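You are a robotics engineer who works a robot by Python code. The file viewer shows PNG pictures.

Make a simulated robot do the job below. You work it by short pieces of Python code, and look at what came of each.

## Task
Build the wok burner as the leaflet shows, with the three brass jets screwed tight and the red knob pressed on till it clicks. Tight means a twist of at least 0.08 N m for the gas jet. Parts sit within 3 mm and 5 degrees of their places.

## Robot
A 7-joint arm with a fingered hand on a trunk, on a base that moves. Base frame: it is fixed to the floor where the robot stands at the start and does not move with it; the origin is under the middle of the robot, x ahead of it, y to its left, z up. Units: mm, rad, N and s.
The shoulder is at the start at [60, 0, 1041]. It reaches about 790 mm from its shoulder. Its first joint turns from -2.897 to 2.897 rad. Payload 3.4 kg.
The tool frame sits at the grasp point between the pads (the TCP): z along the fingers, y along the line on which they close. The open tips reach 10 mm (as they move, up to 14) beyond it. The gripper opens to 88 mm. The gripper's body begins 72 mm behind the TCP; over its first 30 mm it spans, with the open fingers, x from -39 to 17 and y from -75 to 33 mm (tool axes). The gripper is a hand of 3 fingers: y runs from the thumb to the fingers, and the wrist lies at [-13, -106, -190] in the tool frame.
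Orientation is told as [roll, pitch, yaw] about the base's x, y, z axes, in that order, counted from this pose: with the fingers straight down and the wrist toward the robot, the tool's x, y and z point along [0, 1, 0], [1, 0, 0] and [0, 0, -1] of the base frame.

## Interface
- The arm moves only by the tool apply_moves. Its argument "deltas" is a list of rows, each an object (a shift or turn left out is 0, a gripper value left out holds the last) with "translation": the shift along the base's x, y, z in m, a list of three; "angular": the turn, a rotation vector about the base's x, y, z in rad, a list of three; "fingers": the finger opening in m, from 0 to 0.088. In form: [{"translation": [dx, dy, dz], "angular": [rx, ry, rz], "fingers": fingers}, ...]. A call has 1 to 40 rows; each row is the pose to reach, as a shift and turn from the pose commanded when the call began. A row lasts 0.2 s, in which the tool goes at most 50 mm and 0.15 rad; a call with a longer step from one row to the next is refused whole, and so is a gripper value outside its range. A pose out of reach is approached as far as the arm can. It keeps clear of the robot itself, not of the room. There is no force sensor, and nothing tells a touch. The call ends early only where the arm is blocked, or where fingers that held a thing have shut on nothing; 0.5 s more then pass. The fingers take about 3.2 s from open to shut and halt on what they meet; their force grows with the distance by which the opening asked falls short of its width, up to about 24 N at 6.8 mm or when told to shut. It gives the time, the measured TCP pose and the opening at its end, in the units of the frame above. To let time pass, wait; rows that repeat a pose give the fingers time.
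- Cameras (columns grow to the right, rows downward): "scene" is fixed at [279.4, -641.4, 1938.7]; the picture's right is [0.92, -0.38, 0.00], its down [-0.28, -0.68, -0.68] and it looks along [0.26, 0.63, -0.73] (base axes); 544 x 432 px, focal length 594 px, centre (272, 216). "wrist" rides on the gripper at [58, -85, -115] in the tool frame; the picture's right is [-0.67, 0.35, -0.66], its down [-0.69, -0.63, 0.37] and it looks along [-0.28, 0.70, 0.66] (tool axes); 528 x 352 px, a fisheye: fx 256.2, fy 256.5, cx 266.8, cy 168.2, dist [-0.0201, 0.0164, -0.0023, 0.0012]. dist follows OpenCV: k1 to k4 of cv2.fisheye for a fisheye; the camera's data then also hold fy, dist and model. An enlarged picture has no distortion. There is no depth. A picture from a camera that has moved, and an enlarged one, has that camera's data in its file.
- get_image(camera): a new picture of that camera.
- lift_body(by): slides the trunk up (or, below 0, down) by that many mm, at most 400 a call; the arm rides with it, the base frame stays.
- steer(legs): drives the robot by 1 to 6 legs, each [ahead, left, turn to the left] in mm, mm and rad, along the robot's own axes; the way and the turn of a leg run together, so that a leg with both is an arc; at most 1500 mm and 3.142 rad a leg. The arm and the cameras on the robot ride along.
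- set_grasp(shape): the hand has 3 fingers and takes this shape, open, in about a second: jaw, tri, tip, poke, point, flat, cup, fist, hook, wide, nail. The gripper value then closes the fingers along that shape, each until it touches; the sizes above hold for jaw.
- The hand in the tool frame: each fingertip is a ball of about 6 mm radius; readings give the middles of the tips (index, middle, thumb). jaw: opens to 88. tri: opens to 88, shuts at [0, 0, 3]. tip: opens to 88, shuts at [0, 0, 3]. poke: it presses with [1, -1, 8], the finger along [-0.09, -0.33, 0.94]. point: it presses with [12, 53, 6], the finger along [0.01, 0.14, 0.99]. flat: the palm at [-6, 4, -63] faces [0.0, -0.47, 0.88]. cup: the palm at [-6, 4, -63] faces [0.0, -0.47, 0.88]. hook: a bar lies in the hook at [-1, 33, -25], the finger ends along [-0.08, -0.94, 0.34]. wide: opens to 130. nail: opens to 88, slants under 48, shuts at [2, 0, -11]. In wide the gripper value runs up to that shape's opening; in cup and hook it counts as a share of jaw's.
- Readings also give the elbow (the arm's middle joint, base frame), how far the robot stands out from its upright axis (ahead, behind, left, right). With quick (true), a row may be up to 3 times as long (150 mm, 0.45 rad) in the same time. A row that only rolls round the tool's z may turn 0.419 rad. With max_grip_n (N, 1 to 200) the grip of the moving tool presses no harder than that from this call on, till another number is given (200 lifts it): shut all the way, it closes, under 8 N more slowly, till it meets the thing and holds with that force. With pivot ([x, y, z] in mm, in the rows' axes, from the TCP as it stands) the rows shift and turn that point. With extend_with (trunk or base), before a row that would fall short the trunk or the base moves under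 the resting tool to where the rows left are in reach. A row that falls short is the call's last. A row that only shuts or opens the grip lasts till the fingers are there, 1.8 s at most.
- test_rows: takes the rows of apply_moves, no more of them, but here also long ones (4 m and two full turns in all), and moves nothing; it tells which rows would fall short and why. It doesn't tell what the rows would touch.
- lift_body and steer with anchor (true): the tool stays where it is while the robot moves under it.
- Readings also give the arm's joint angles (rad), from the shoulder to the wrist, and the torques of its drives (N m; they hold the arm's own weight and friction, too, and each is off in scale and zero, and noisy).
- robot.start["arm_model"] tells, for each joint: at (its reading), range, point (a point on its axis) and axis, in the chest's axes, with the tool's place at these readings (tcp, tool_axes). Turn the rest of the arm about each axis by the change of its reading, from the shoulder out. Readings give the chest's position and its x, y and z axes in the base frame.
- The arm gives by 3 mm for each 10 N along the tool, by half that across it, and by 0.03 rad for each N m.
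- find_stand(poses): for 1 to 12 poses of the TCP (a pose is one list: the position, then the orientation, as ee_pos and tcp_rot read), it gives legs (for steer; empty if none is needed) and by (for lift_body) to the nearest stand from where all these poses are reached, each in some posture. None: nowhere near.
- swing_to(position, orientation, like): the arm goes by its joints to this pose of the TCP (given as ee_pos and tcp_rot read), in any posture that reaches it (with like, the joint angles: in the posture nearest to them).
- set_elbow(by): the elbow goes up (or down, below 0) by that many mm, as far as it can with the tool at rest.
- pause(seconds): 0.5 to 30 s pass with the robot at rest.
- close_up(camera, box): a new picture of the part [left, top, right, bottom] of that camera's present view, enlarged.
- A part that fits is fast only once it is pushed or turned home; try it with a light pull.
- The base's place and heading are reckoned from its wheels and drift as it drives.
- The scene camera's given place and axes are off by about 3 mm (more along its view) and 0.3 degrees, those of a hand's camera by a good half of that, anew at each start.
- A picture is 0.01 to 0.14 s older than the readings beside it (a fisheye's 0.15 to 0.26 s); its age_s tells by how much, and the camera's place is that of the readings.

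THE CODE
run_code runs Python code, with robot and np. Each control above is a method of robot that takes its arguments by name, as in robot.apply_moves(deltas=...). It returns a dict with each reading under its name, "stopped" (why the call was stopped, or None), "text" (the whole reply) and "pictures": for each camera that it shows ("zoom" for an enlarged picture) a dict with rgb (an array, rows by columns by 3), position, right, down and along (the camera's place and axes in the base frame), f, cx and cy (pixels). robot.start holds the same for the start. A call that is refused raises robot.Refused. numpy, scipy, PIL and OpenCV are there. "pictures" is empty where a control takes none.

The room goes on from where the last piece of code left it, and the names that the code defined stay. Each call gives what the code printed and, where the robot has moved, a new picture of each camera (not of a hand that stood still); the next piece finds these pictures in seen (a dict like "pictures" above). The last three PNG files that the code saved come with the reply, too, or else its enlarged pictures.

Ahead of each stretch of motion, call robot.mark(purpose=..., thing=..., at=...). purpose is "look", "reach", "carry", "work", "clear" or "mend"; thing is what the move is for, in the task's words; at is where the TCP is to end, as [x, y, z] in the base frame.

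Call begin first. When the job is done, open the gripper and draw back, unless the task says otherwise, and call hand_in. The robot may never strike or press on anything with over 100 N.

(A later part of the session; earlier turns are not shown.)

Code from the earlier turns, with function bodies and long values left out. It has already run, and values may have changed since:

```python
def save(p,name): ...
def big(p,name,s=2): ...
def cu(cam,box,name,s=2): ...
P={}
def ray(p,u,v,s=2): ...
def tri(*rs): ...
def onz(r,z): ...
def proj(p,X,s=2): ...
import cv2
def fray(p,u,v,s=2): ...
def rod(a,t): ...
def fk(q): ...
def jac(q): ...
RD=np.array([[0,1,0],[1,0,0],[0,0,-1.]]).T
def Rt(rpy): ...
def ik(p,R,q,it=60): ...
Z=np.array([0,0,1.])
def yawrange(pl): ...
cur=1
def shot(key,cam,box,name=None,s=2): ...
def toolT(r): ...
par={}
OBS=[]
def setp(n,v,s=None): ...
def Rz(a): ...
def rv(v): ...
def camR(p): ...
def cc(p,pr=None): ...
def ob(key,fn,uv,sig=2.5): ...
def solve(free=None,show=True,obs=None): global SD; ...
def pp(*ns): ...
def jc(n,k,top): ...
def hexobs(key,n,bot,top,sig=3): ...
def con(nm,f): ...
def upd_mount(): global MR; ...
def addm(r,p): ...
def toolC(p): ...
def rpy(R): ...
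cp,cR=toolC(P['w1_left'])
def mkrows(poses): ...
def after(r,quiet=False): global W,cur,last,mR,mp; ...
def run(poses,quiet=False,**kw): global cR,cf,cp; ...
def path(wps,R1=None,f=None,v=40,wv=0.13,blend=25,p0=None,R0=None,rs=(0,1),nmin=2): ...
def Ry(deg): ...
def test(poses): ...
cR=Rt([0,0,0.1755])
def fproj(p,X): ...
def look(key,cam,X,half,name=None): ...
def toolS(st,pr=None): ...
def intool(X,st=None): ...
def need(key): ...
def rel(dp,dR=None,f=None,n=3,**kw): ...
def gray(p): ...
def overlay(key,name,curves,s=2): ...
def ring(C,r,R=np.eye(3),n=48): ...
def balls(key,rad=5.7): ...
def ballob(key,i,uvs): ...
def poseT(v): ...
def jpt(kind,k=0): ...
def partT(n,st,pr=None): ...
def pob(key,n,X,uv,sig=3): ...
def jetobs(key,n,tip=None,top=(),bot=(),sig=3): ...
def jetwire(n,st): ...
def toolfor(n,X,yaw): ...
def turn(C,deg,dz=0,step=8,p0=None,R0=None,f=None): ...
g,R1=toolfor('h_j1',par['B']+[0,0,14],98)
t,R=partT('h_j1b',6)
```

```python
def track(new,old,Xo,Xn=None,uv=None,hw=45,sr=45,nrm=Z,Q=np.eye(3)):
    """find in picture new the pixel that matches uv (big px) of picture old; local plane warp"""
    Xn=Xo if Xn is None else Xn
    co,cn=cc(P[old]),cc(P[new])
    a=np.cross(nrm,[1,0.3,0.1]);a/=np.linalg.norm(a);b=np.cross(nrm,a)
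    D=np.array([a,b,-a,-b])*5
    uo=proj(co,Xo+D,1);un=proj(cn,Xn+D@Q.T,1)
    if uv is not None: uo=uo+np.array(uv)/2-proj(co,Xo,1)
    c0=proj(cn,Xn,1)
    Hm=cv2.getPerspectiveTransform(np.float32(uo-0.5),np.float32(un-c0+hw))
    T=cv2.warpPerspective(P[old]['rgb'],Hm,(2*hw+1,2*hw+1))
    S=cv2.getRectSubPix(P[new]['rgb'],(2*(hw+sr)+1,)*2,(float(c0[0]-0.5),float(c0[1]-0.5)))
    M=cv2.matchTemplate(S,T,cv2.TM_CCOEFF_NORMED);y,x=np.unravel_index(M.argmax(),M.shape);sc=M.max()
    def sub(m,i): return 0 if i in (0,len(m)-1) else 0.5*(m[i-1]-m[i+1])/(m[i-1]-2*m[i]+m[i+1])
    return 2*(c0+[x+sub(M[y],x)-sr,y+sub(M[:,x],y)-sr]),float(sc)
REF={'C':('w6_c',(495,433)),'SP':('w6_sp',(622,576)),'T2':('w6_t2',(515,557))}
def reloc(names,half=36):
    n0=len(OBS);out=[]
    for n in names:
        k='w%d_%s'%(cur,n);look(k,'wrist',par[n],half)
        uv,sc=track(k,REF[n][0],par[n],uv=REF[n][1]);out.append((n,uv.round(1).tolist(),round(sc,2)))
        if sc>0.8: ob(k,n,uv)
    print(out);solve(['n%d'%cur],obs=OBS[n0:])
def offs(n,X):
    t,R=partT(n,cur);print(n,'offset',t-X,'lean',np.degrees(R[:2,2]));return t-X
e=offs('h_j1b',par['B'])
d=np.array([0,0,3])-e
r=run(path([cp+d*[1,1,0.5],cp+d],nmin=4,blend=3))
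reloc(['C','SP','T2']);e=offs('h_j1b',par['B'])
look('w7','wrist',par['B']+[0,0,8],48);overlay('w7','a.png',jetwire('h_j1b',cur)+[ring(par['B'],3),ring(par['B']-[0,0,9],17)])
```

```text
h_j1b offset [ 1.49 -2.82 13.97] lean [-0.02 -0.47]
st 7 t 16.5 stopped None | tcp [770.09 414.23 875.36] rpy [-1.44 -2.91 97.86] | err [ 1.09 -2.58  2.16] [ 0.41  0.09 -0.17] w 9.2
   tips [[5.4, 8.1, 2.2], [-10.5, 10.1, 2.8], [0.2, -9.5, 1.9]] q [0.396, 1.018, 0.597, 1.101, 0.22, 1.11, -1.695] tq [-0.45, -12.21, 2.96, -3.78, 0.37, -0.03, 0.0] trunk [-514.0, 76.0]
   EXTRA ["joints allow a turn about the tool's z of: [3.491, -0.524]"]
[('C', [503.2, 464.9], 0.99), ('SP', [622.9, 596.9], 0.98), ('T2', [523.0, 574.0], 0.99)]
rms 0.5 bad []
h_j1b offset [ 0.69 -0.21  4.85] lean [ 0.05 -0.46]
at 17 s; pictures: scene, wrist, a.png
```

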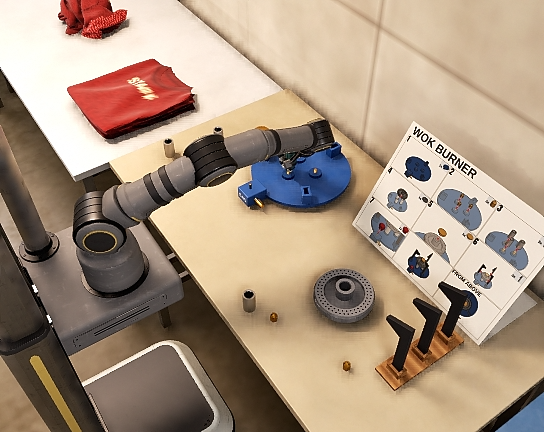

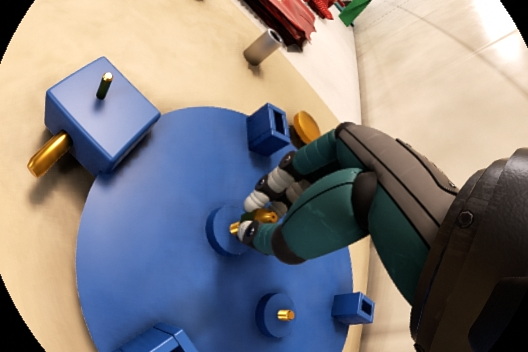

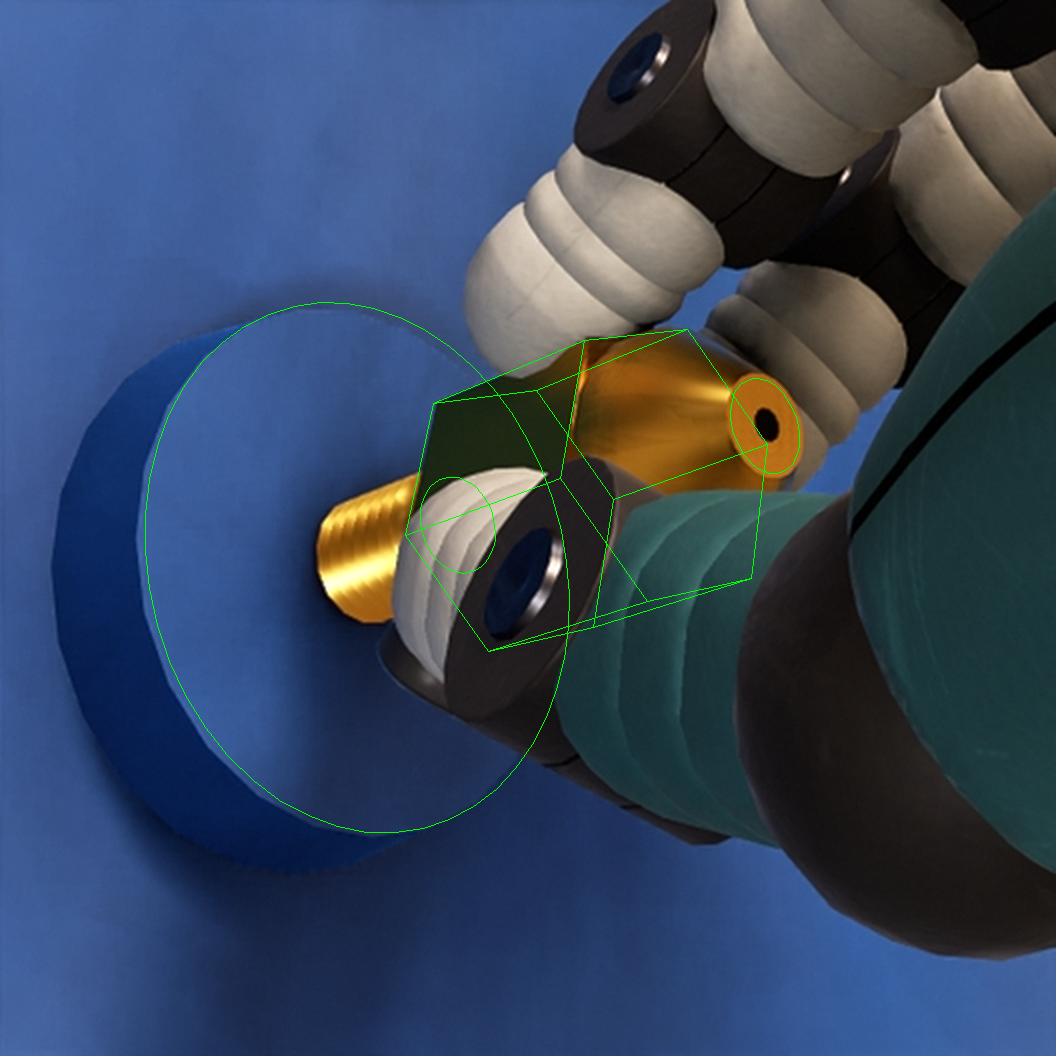

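```python
d=np.array([0,0,-3])-e
r=run(path([cp+d*[1,1,0.4],cp+d],nmin=4,blend=2))
reloc(['C','SP','T2']);e=offs('h_j1b',par['B'])
look('w8','wrist',par['B']+[0,0,4],48);overlay('w8','a.png',jetwire('h_j1b',cur)+[ring(par['B']-[0,0,10],4),ring(par['B']-[0,0,10],17)])
```

```text
st 8 t 17.6 stopped None | tcp [769.25 415.92 868.49] rpy [-1.44 -2.81 97.85] | err [ 0.93 -1.09  3.15] [ 0.31  0.08 -0.19] w 9.3
   tips [[5.4, 8.1, 2.2], [-10.5, 10.1, 2.8], [0.2, -9.5, 1.9]] q [0.396, 1.03, 0.595, 1.105, 0.218, 1.098, -1.702] tq [-1.03, -12.37, 3.21, -4.1, 0.47, -0.17, 0.04] trunk [-514.0, 76.0]
   EXTRA ["joints allow a turn about the tool's z of: [3.491, -0.524]"]
[('C', [494.7, 449.8], 0.97), ('SP', [642.2, 587.0], 0.96), ('T2', [518.8, 546.5], 0.98)]
rms 0.46 bad []
h_j1b offset [ 0.47 -0.02 -1.79] lean [ 0.02 -0.41]
at 18 s; pictures: scene, wrist, a.png
```

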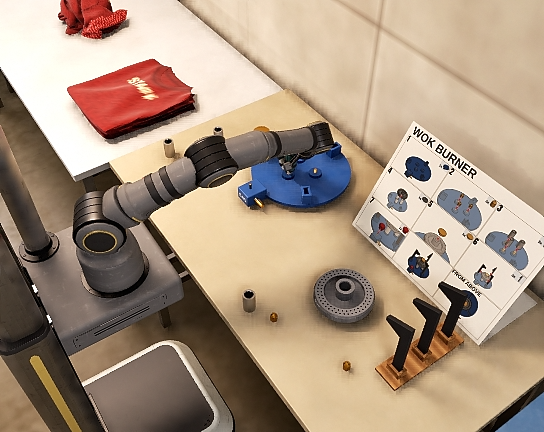

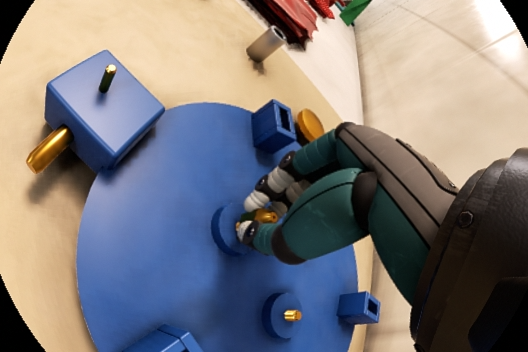

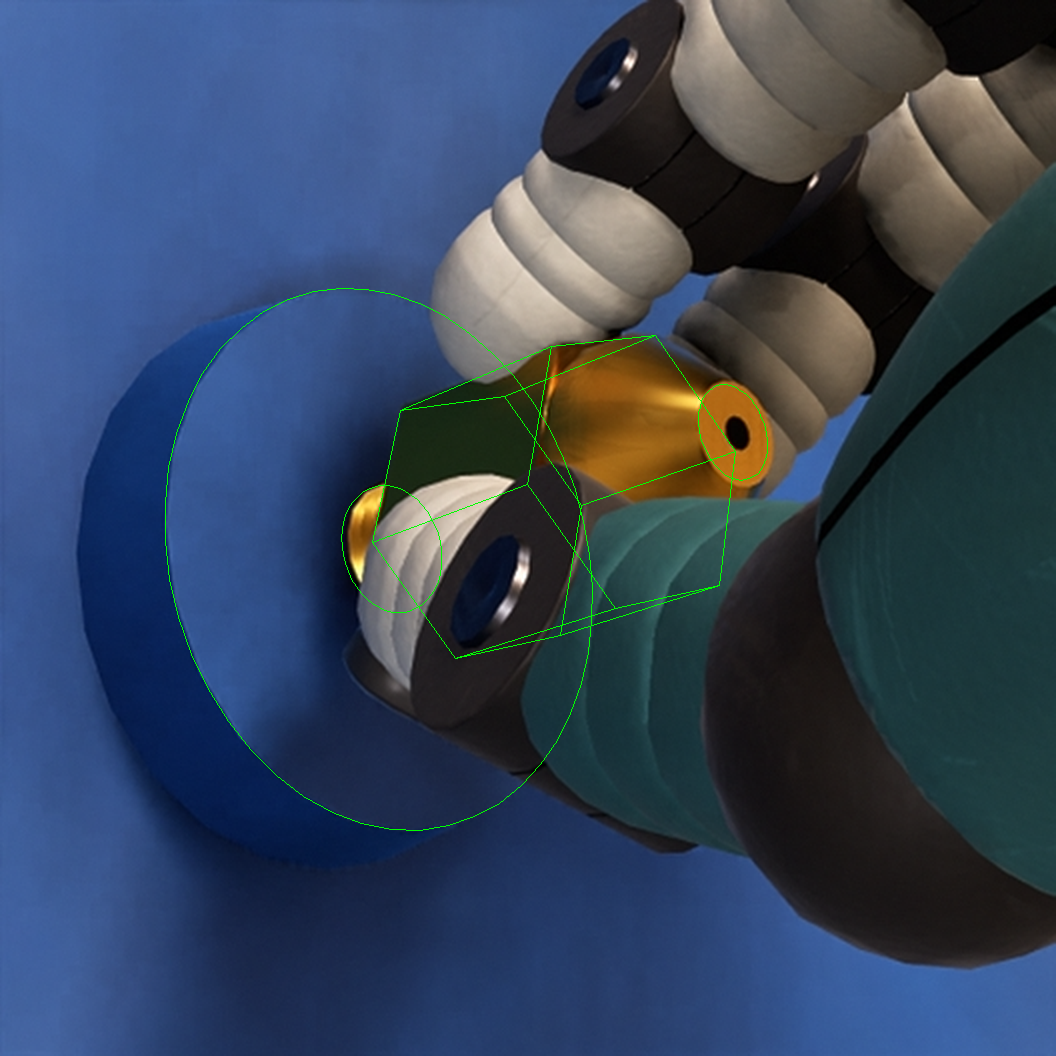

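```python
r=run(path([cp+[-0.3,0,-3.5]],nmin=3))
reloc(['C','SP','T2']);e=offs('h_j1b',par['B'])
look('w9','wrist',par['B']+[0,0,2],48);overlay('w9','a.png',jetwire('h_j1b',cur)+[ring(par['B']-[0,0,10],4),ring(par['B']-[0,0,10],17)])
```

```text
st 9 t 18.5 stopped None | tcp [768.25 415.15 865.22] rpy [-1.44 -2.82 97.97] | err [ 0.23 -1.87  3.37] [ 0.32  0.07 -0.06] w 8.9
   tips [[5.0, 7.7, 2.6], [-10.5, 10.1, 2.8], [0.7, -10.5, 2.3]] q [0.394, 1.033, 0.595, 1.107, 0.218, 1.093, -1.703] tq [-1.36, -12.03, 3.66, -3.53, 0.6, -0.73, -0.08] trunk [-514.0, 76.0]
   EXTRA ["joints allow a turn about the tool's z of: [3.491, -0.524]"]
[('C', [490.2, 453.9], 0.96), ('SP', [615.8, 577.6], 0.94), ('T2', [511.8, 526.5], 0.98)]
rms 0.42 bad []
h_j1b offset [ 0.01  0.06 -5.62] lean [ 0.05 -0.38]
at 19 s; pictures: scene, wrist, a.png
```

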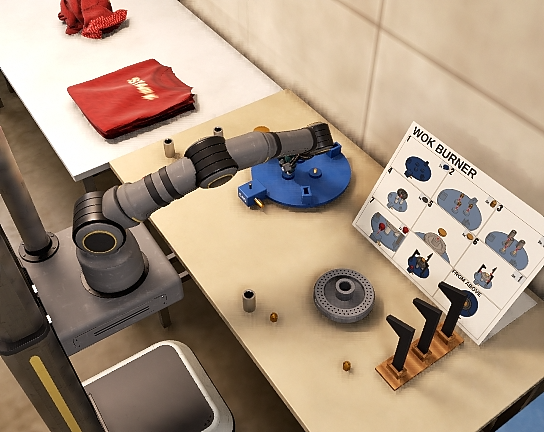

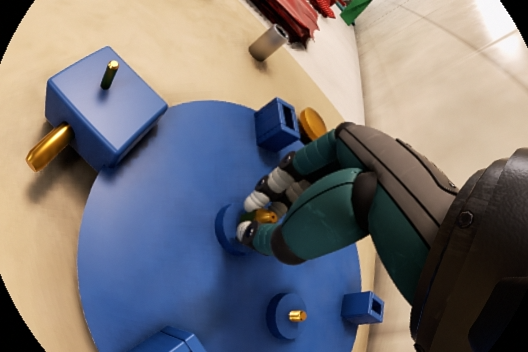

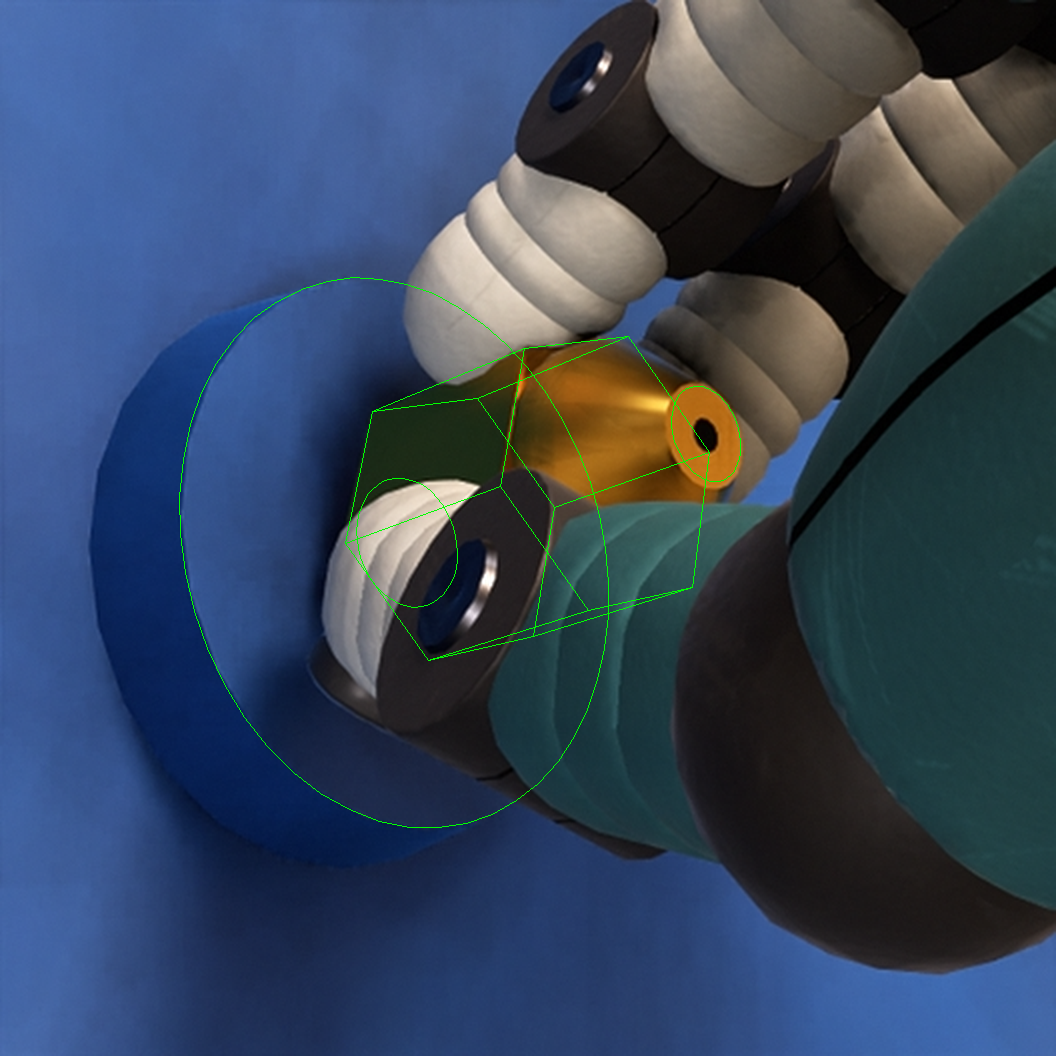

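```python
r=run(path([cp+[0,-0.4,-3.2]],nmin=3))
reloc(['C','SP','T2']);e=offs('h_j1b',par['B'])
look('w10','wrist',par['B']+[0,0,0],48);overlay('w10','a.png',jetwire('h_j1b',cur)+[ring(par['B']-[0,0,10],17)])
```

```text
st 10 t 19.3 stopped None | tcp [768.56 414.87 863.57] rpy [-1.68 -2.76 97.83] | err [ 0.54 -1.75  4.93] [ 0.29 -0.17 -0.21] w 8.1
   tips [[3.8, 6.8, 1.5], [-9.7, 8.9, 2.8], [0.7, -10.5, 2.3]] q [0.396, 1.033, 0.595, 1.11, 0.218, 1.087, -1.707] tq [-1.93, -8.87, 2.28, -2.33, 0.0, -0.5, -0.05] trunk [-514.0, 76.0]
   EXTRA ["joints allow a turn about the tool's z of: [3.491, -0.524]"]
[('C', [479.7, 457.7], 0.96), ('SP', [616.1, 606.5], 0.94), ('T2', [505.1, 526.9], 0.98)]
rms 0.13 bad []
h_j1b offset [-0.41  0.24 -6.09] lean [-0.16 -0.46]
at 19 s; pictures: scene, wrist, a.png
```

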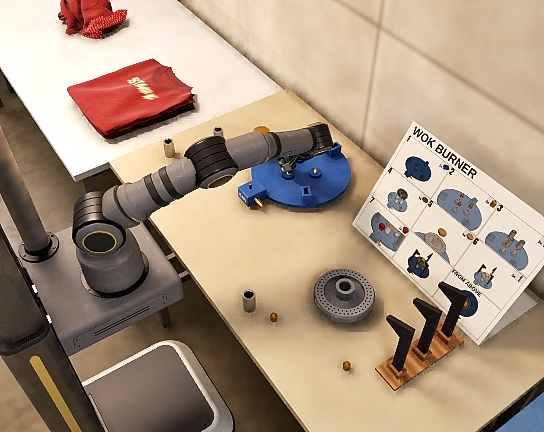

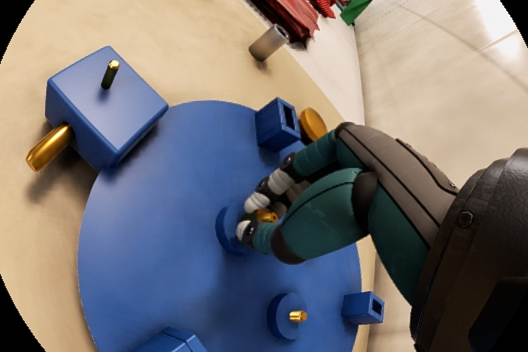

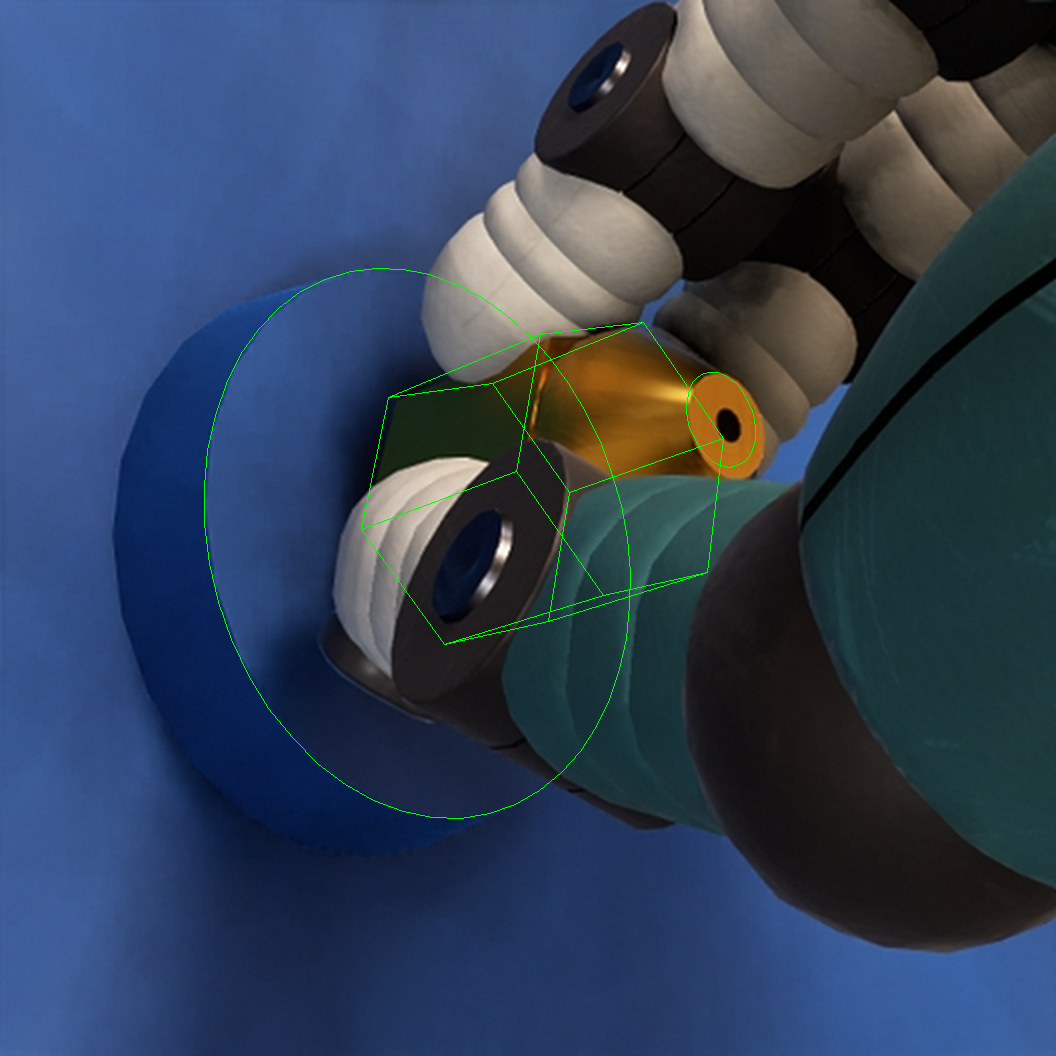

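```python
def cmdpt(n): return cp+cR@RD.T@par[n][:3]
CB=cmdpt('h_j1b');print(CB,par['B'])
robot.mark(purpose='work',thing='brass jet',at=[float(x) for x in mp])
r=run(turn(CB,-90,dz=1.5,step=7.5))
look('w11','wrist',par['B']+[0,0,0],48,'a.png')
look('s11','scene',par['B']+[0,0,3],28,'b.png')
print(fproj(W,[par[n] for n in ('A','C','SP','CAP','T2','T1','K')]))
```

```text
[771.23 417.53 847.88] [772.47 415.59 859.18]
st 11 t 22.3 stopped None | tcp [770.86 419.37 862.99] rpy [-1.32 -2.82  8.01] | err [ 0.55 -1.38  2.85] [ 0.19 -0.31 -0.01] w 7.8
   tips [[4.6, 6.0, 3.6], [-8.0, 11.3, 3.0], [-1.1, -10.1, 1.2]] q [-0.627, 0.632, -0.532, 1.785, 0.593, 0.147, -0.241] tq [-0.26, -6.59, -1.65, -2.27, -0.04, 0.09, 0.05] trunk [-514.0, 76.0]
   EXTRA ["joints allow a turn about the tool's z of: [1.92, -2.094]"]
[[ 249.75  125.93]
 [ 310.27  188.31]
 [ 197.79  433.86]
 [  83.51   12.07]
 [ -94.92    0.45]
 [-366.43  127.92]
 [-369.34  484.88]]
at 22 s; pictures: scene, wrist, a.png, b.png
```

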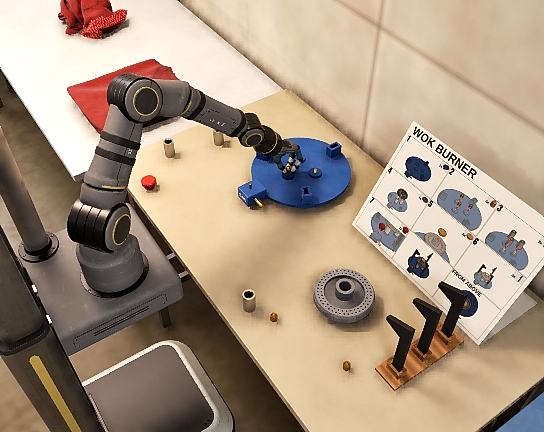

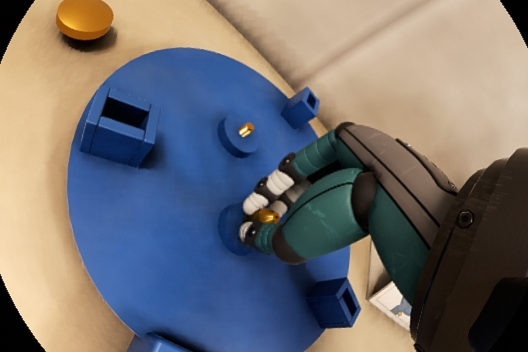

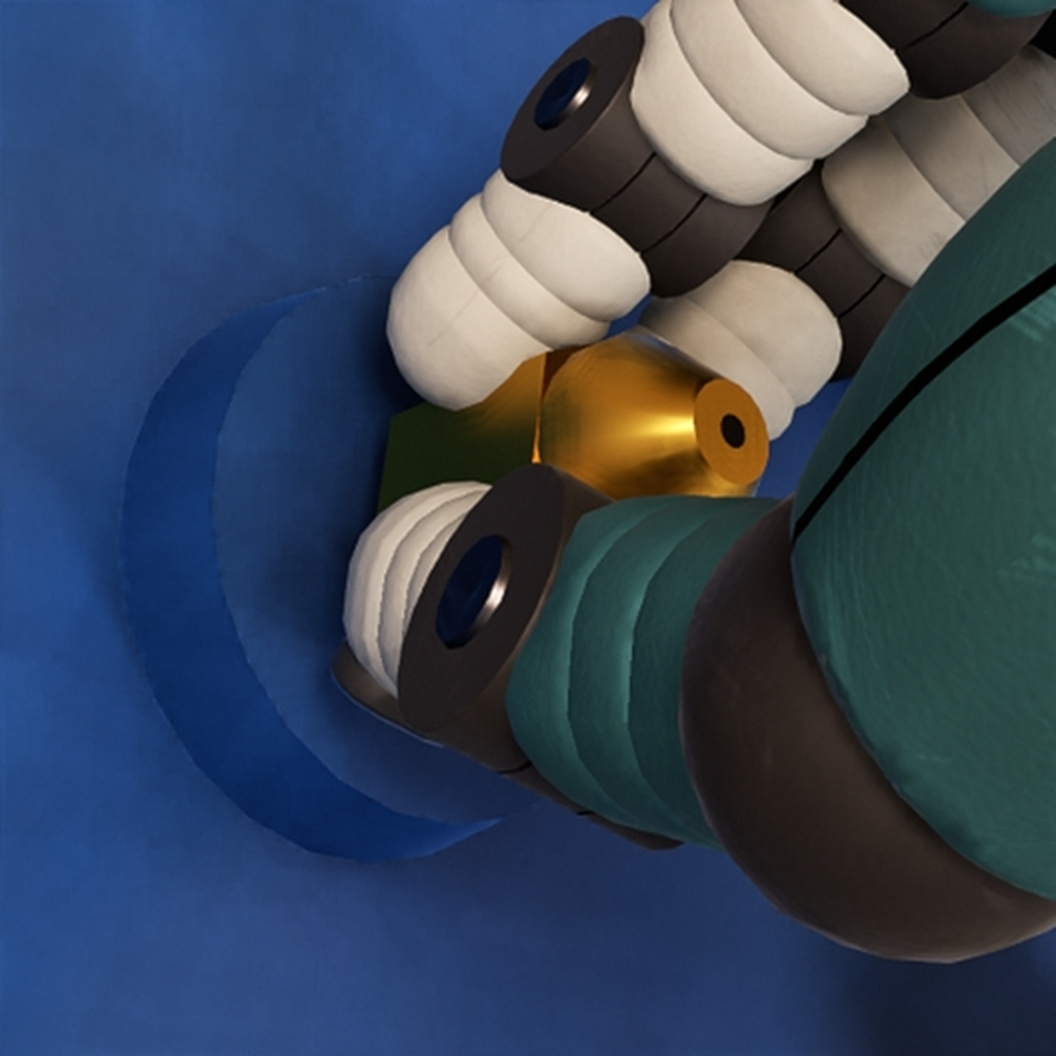

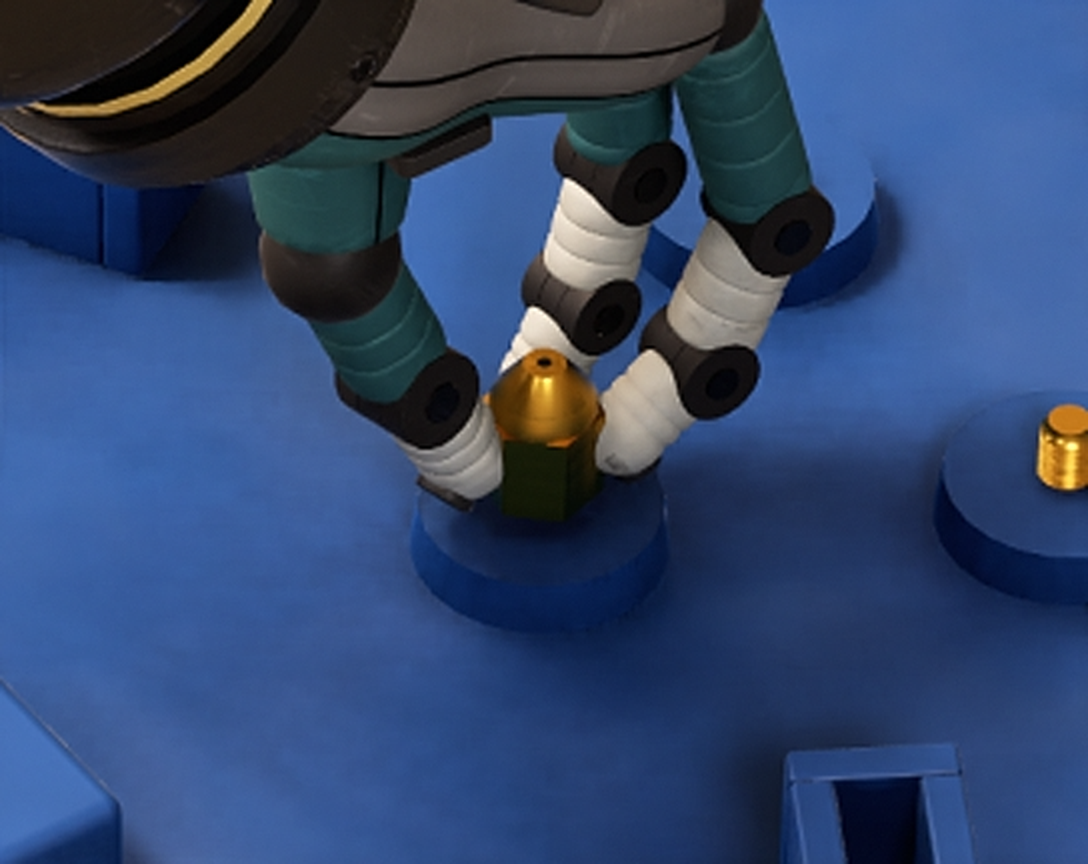

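```python
from scipy import ndimage as ndi
def findtip(key,X,sr=3.0):
    p=P[key];c=cc(p);u=proj(c,X,1);pxmm=p['f']/((X-c['position'])@c['along'])
    g=p['rgb'][:,:,0].astype(float)
    L=ndi.gaussian_laplace(g,0.6*pxmm)*(ndi.gaussian_filter(g,1.6*pxmm)/100)
    yy,xx=np.mgrid[:g.shape[0],:g.shape[1]]
    L=np.where(np.hypot(xx+.5-u[0],yy+.5-u[1])<sr*pxmm,L,-1e9)
    y,x=np.unravel_index(L.argmax(),L.shape)
    def sub(m,i): return float(np.clip(0.5*(m[i-1]-m[i+1])/(m[i-1]-2*m[i]+m[i+1]),-.5,.5))
    return 2*np.array([x+.5+sub(L[y],x),y+.5+sub(L[:,x],y)])
def gap(key,s):
    uv=findtip(key,par[s]+[0,0,14])
    x,res=tri(ray(cc(P[key]),*uv),(par[s],Z))
    print(key,'tip px',uv,'gap %.2f'%(x[2]-22-(par[s][2]-10)),'side %.2f'%(2*res[0]));return x[2]-12-par[s][2]
gap('s11','B');print(proj(cc(P['s11']),par['C']))
r=run(turn(CB,-90,dz=0,step=7.5))
look('w12','wrist',par['B']+[0,0,0],48,'a.png')
look('s12','scene',par['B']+[0,0,3],28,'b.png');gap('s12','B')
```

```text
s11 tip px [544.27 362.54] gap 4.03 side 0.17
[1070.01  420.65]
st 12 t 25.5 stopped None | tcp [776.96 417.35 862.55] rpy [ -1.29  -2.75 -81.84] | err [ 2.52 -1.1   2.4 ] [-0.23 -0.21  0.14] w 9.6
   tips [[5.1, 6.9, 1.6], [-9.1, 10.6, 3.9], [1.3, -9.9, 0.9]] q [-0.759, 1.44, -1.309, 0.77, 0.599, 1.555, 1.651] tq [0.04, -10.63, -2.73, -0.78, 0.04, 0.49, -0.02] trunk [-514.0, 76.0]
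   EXTRA ["joints allow a turn about the tool's z of: [0.175, -3.316]"]
s12 tip px [544.64 364.65] gap 3.64 side 0.11
at 25 s; pictures: scene, wrist, a.png, b.png
```

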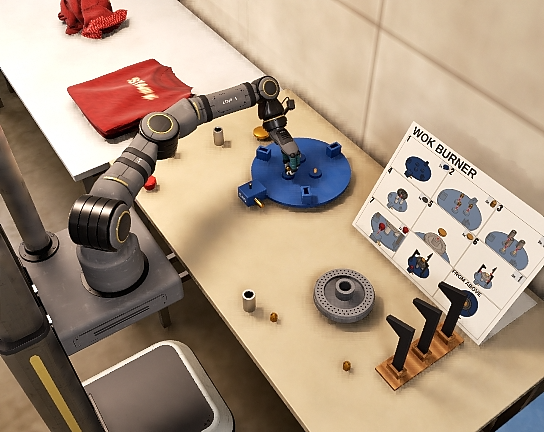

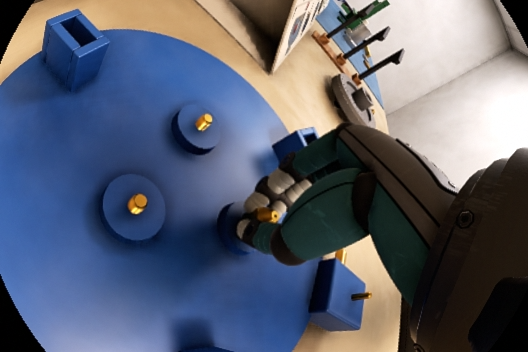

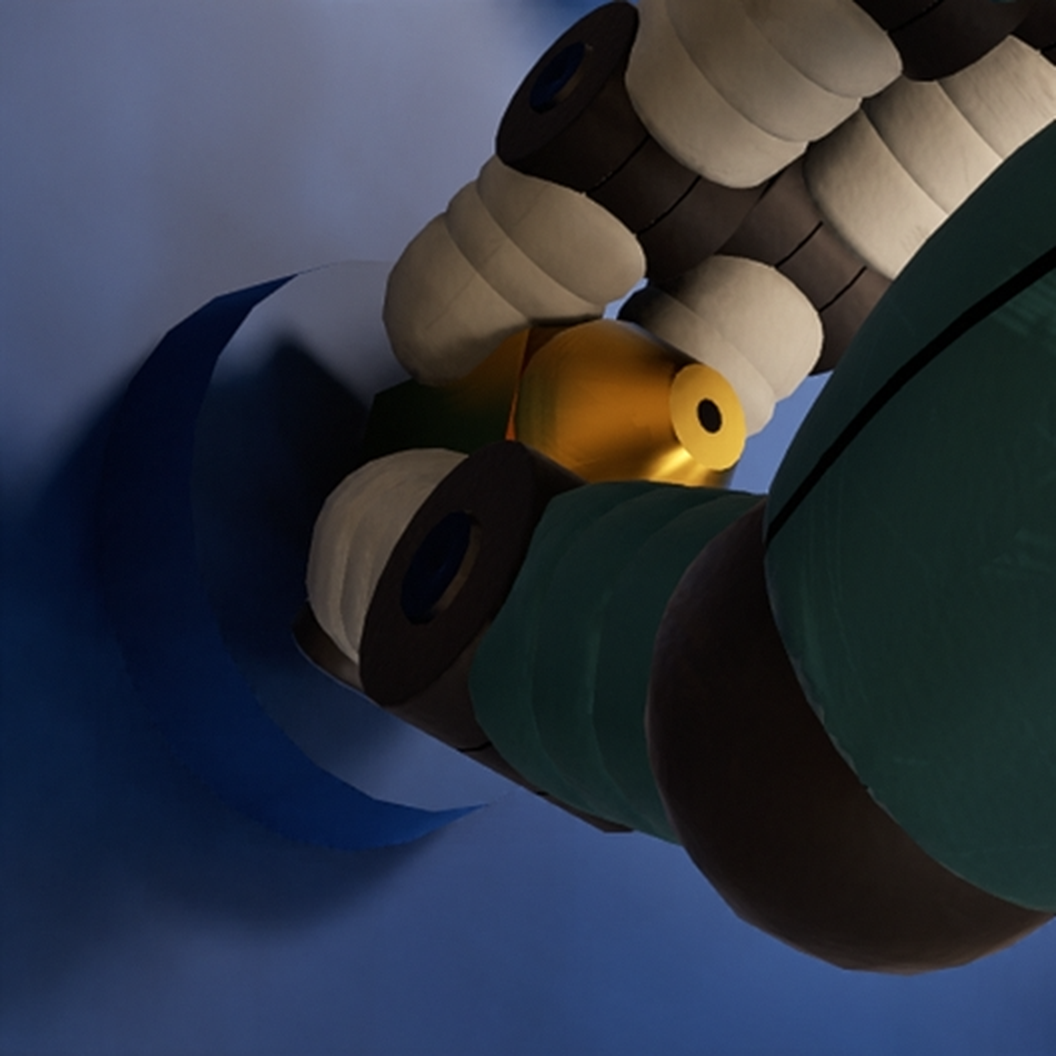

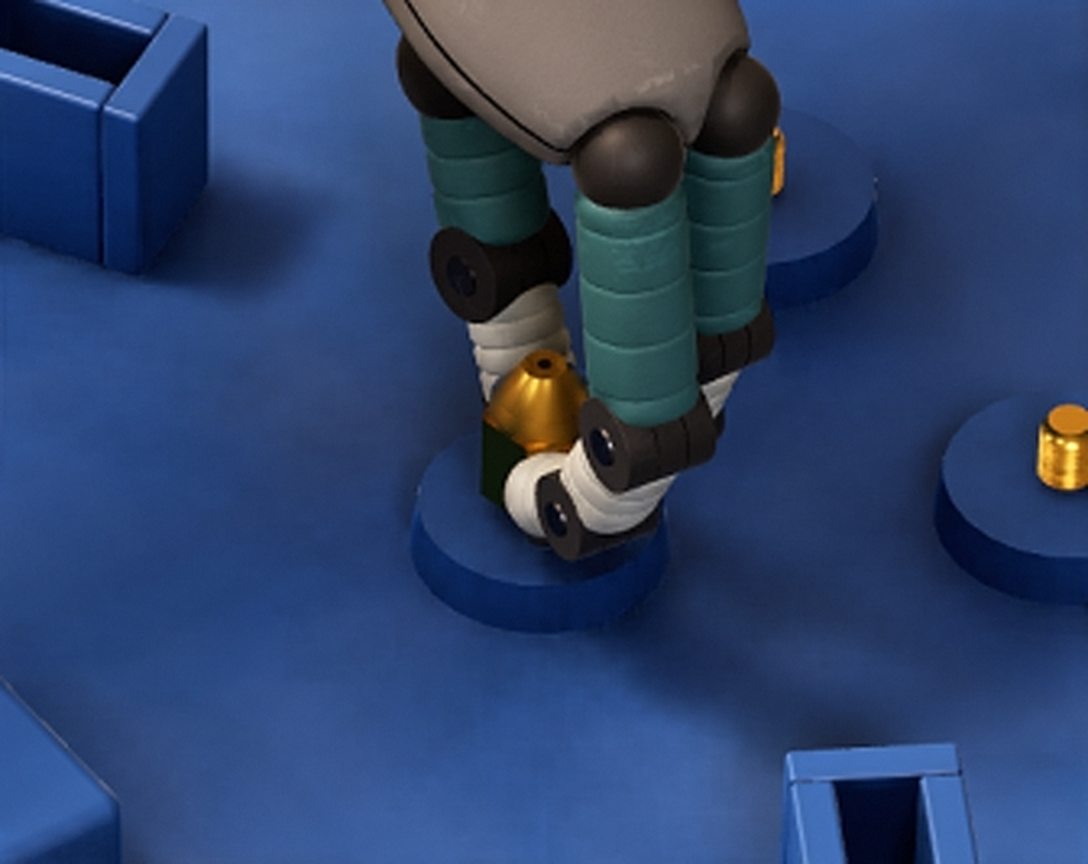

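```python
look('w12_ac','wrist',(par['A']+par['C'])/2,75,'a.png')
look('w12_h','wrist',par['H']+[0,0,-30],36,'b.png')
look('w12_sp','wrist',par['SP'],36,'c.png')
shot('w12_sup','wrist',[305,0,410,95])
```

```text
at 25 s; pictures: a.png, b.png, c.png
```

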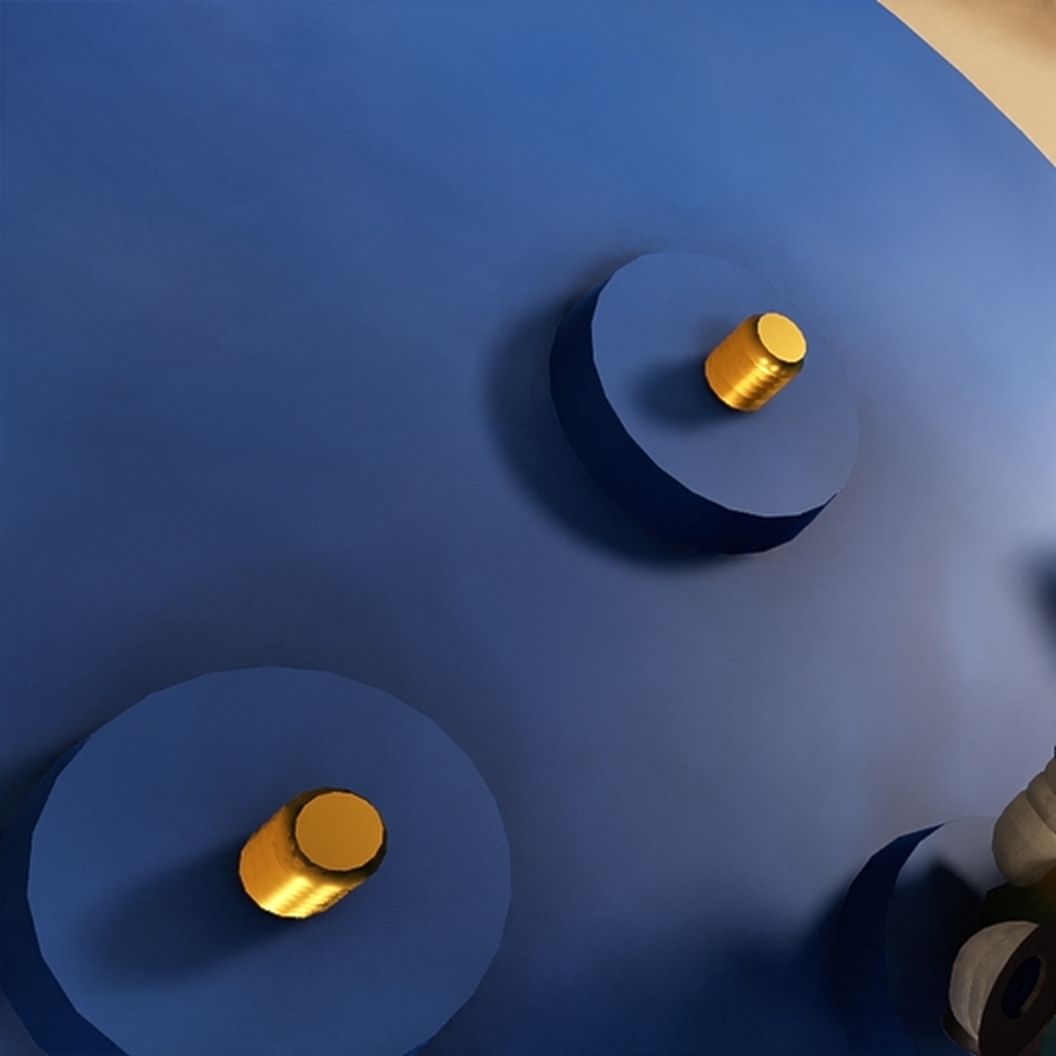

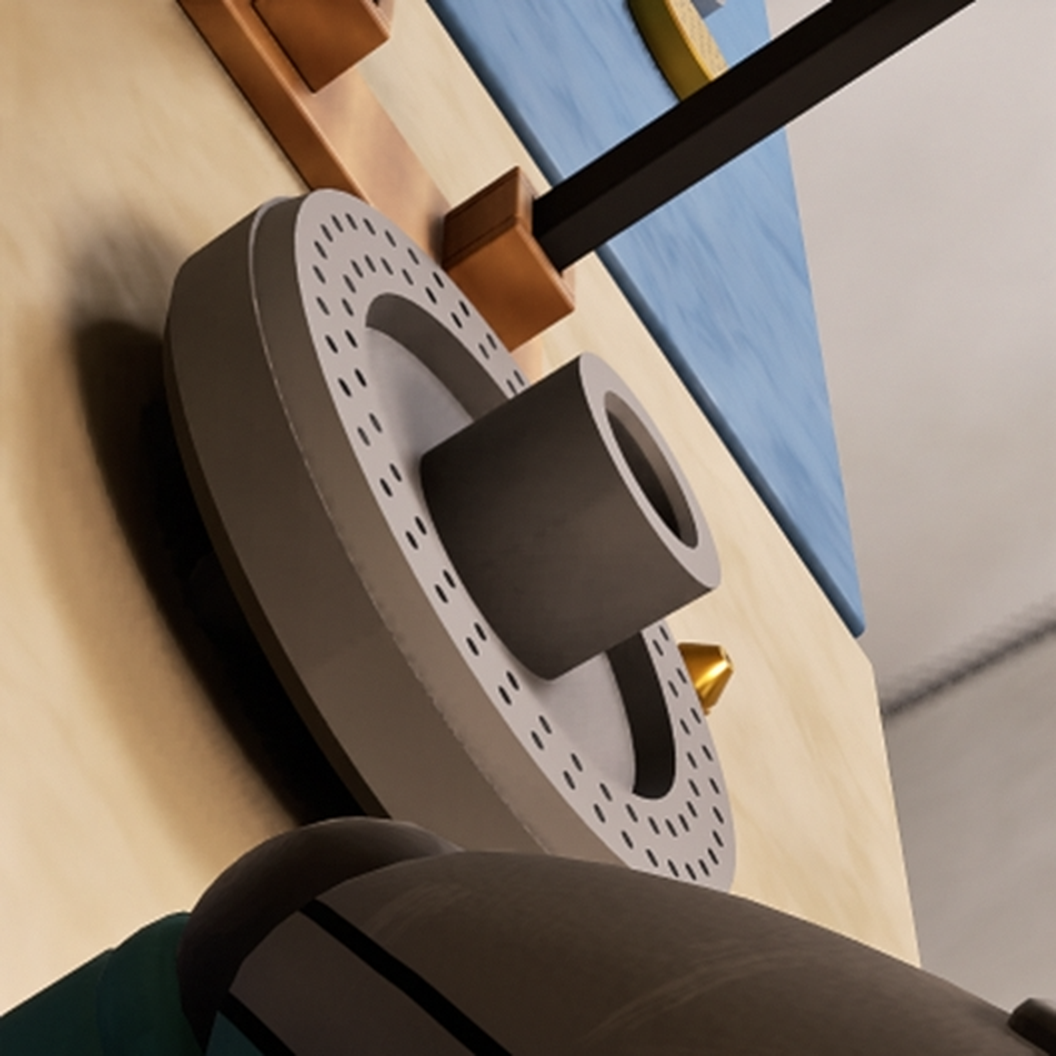

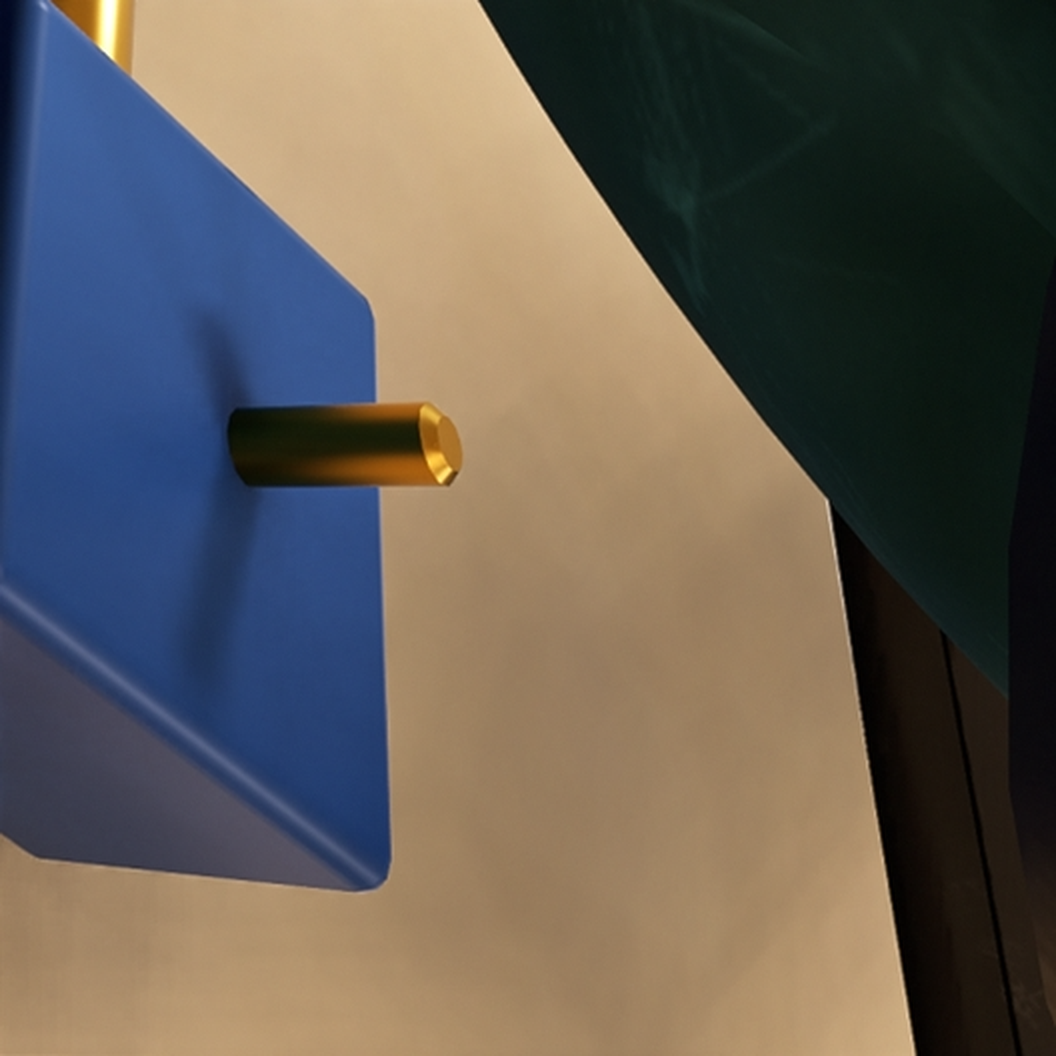

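```python
ob('w12_ac','A',(339,831));ob('w12_ac','C',(781,338));ob('w12_sp','SP',(451,443));ob('w12_h','H',(651,470));ob('w12_h','J3',(727,658),4)
ob('s12','C',(1067,418.5))
solve();pp('w_t','w_r','n12','H','B')
def gam(key,name,g=0.4,k=1.0):
    a=P[key]['rgb'].astype(float)/255
    a=ndi.gaussian_filter(a,(0.8,0.8,0))
    big({'rgb':(np.clip(a*k,0,1)**g*255).astype(np.uint8)},name)
gam('w12_h','a.png',0.6,8)
gam('w1_right','b.png',0.6,6)
big(P['w12_sup'],'c.png')
```

```text
rms 0.41 bad []
w_t [-0.358, -1.361, 1.014] +- [0.357, 0.3, 0.483]
w_r [0.0014, -0.0028, -0.001] +- [0.001, 0.001, 0.001]
n12 [-0.718, -0.004, -0.143, -0.001, 0.0, 0.001] +- [0.474, 0.513, 0.374, 0.001, 0.001, 0.001]
H [726.585, 10.97, 876.018] +- [0.715, 0.841, 0.668]
B [772.536, 415.739, 859.294] +- [0.338, 0.369, 0.52]
at 25 s; pictures: a.png, b.png, c.png
```

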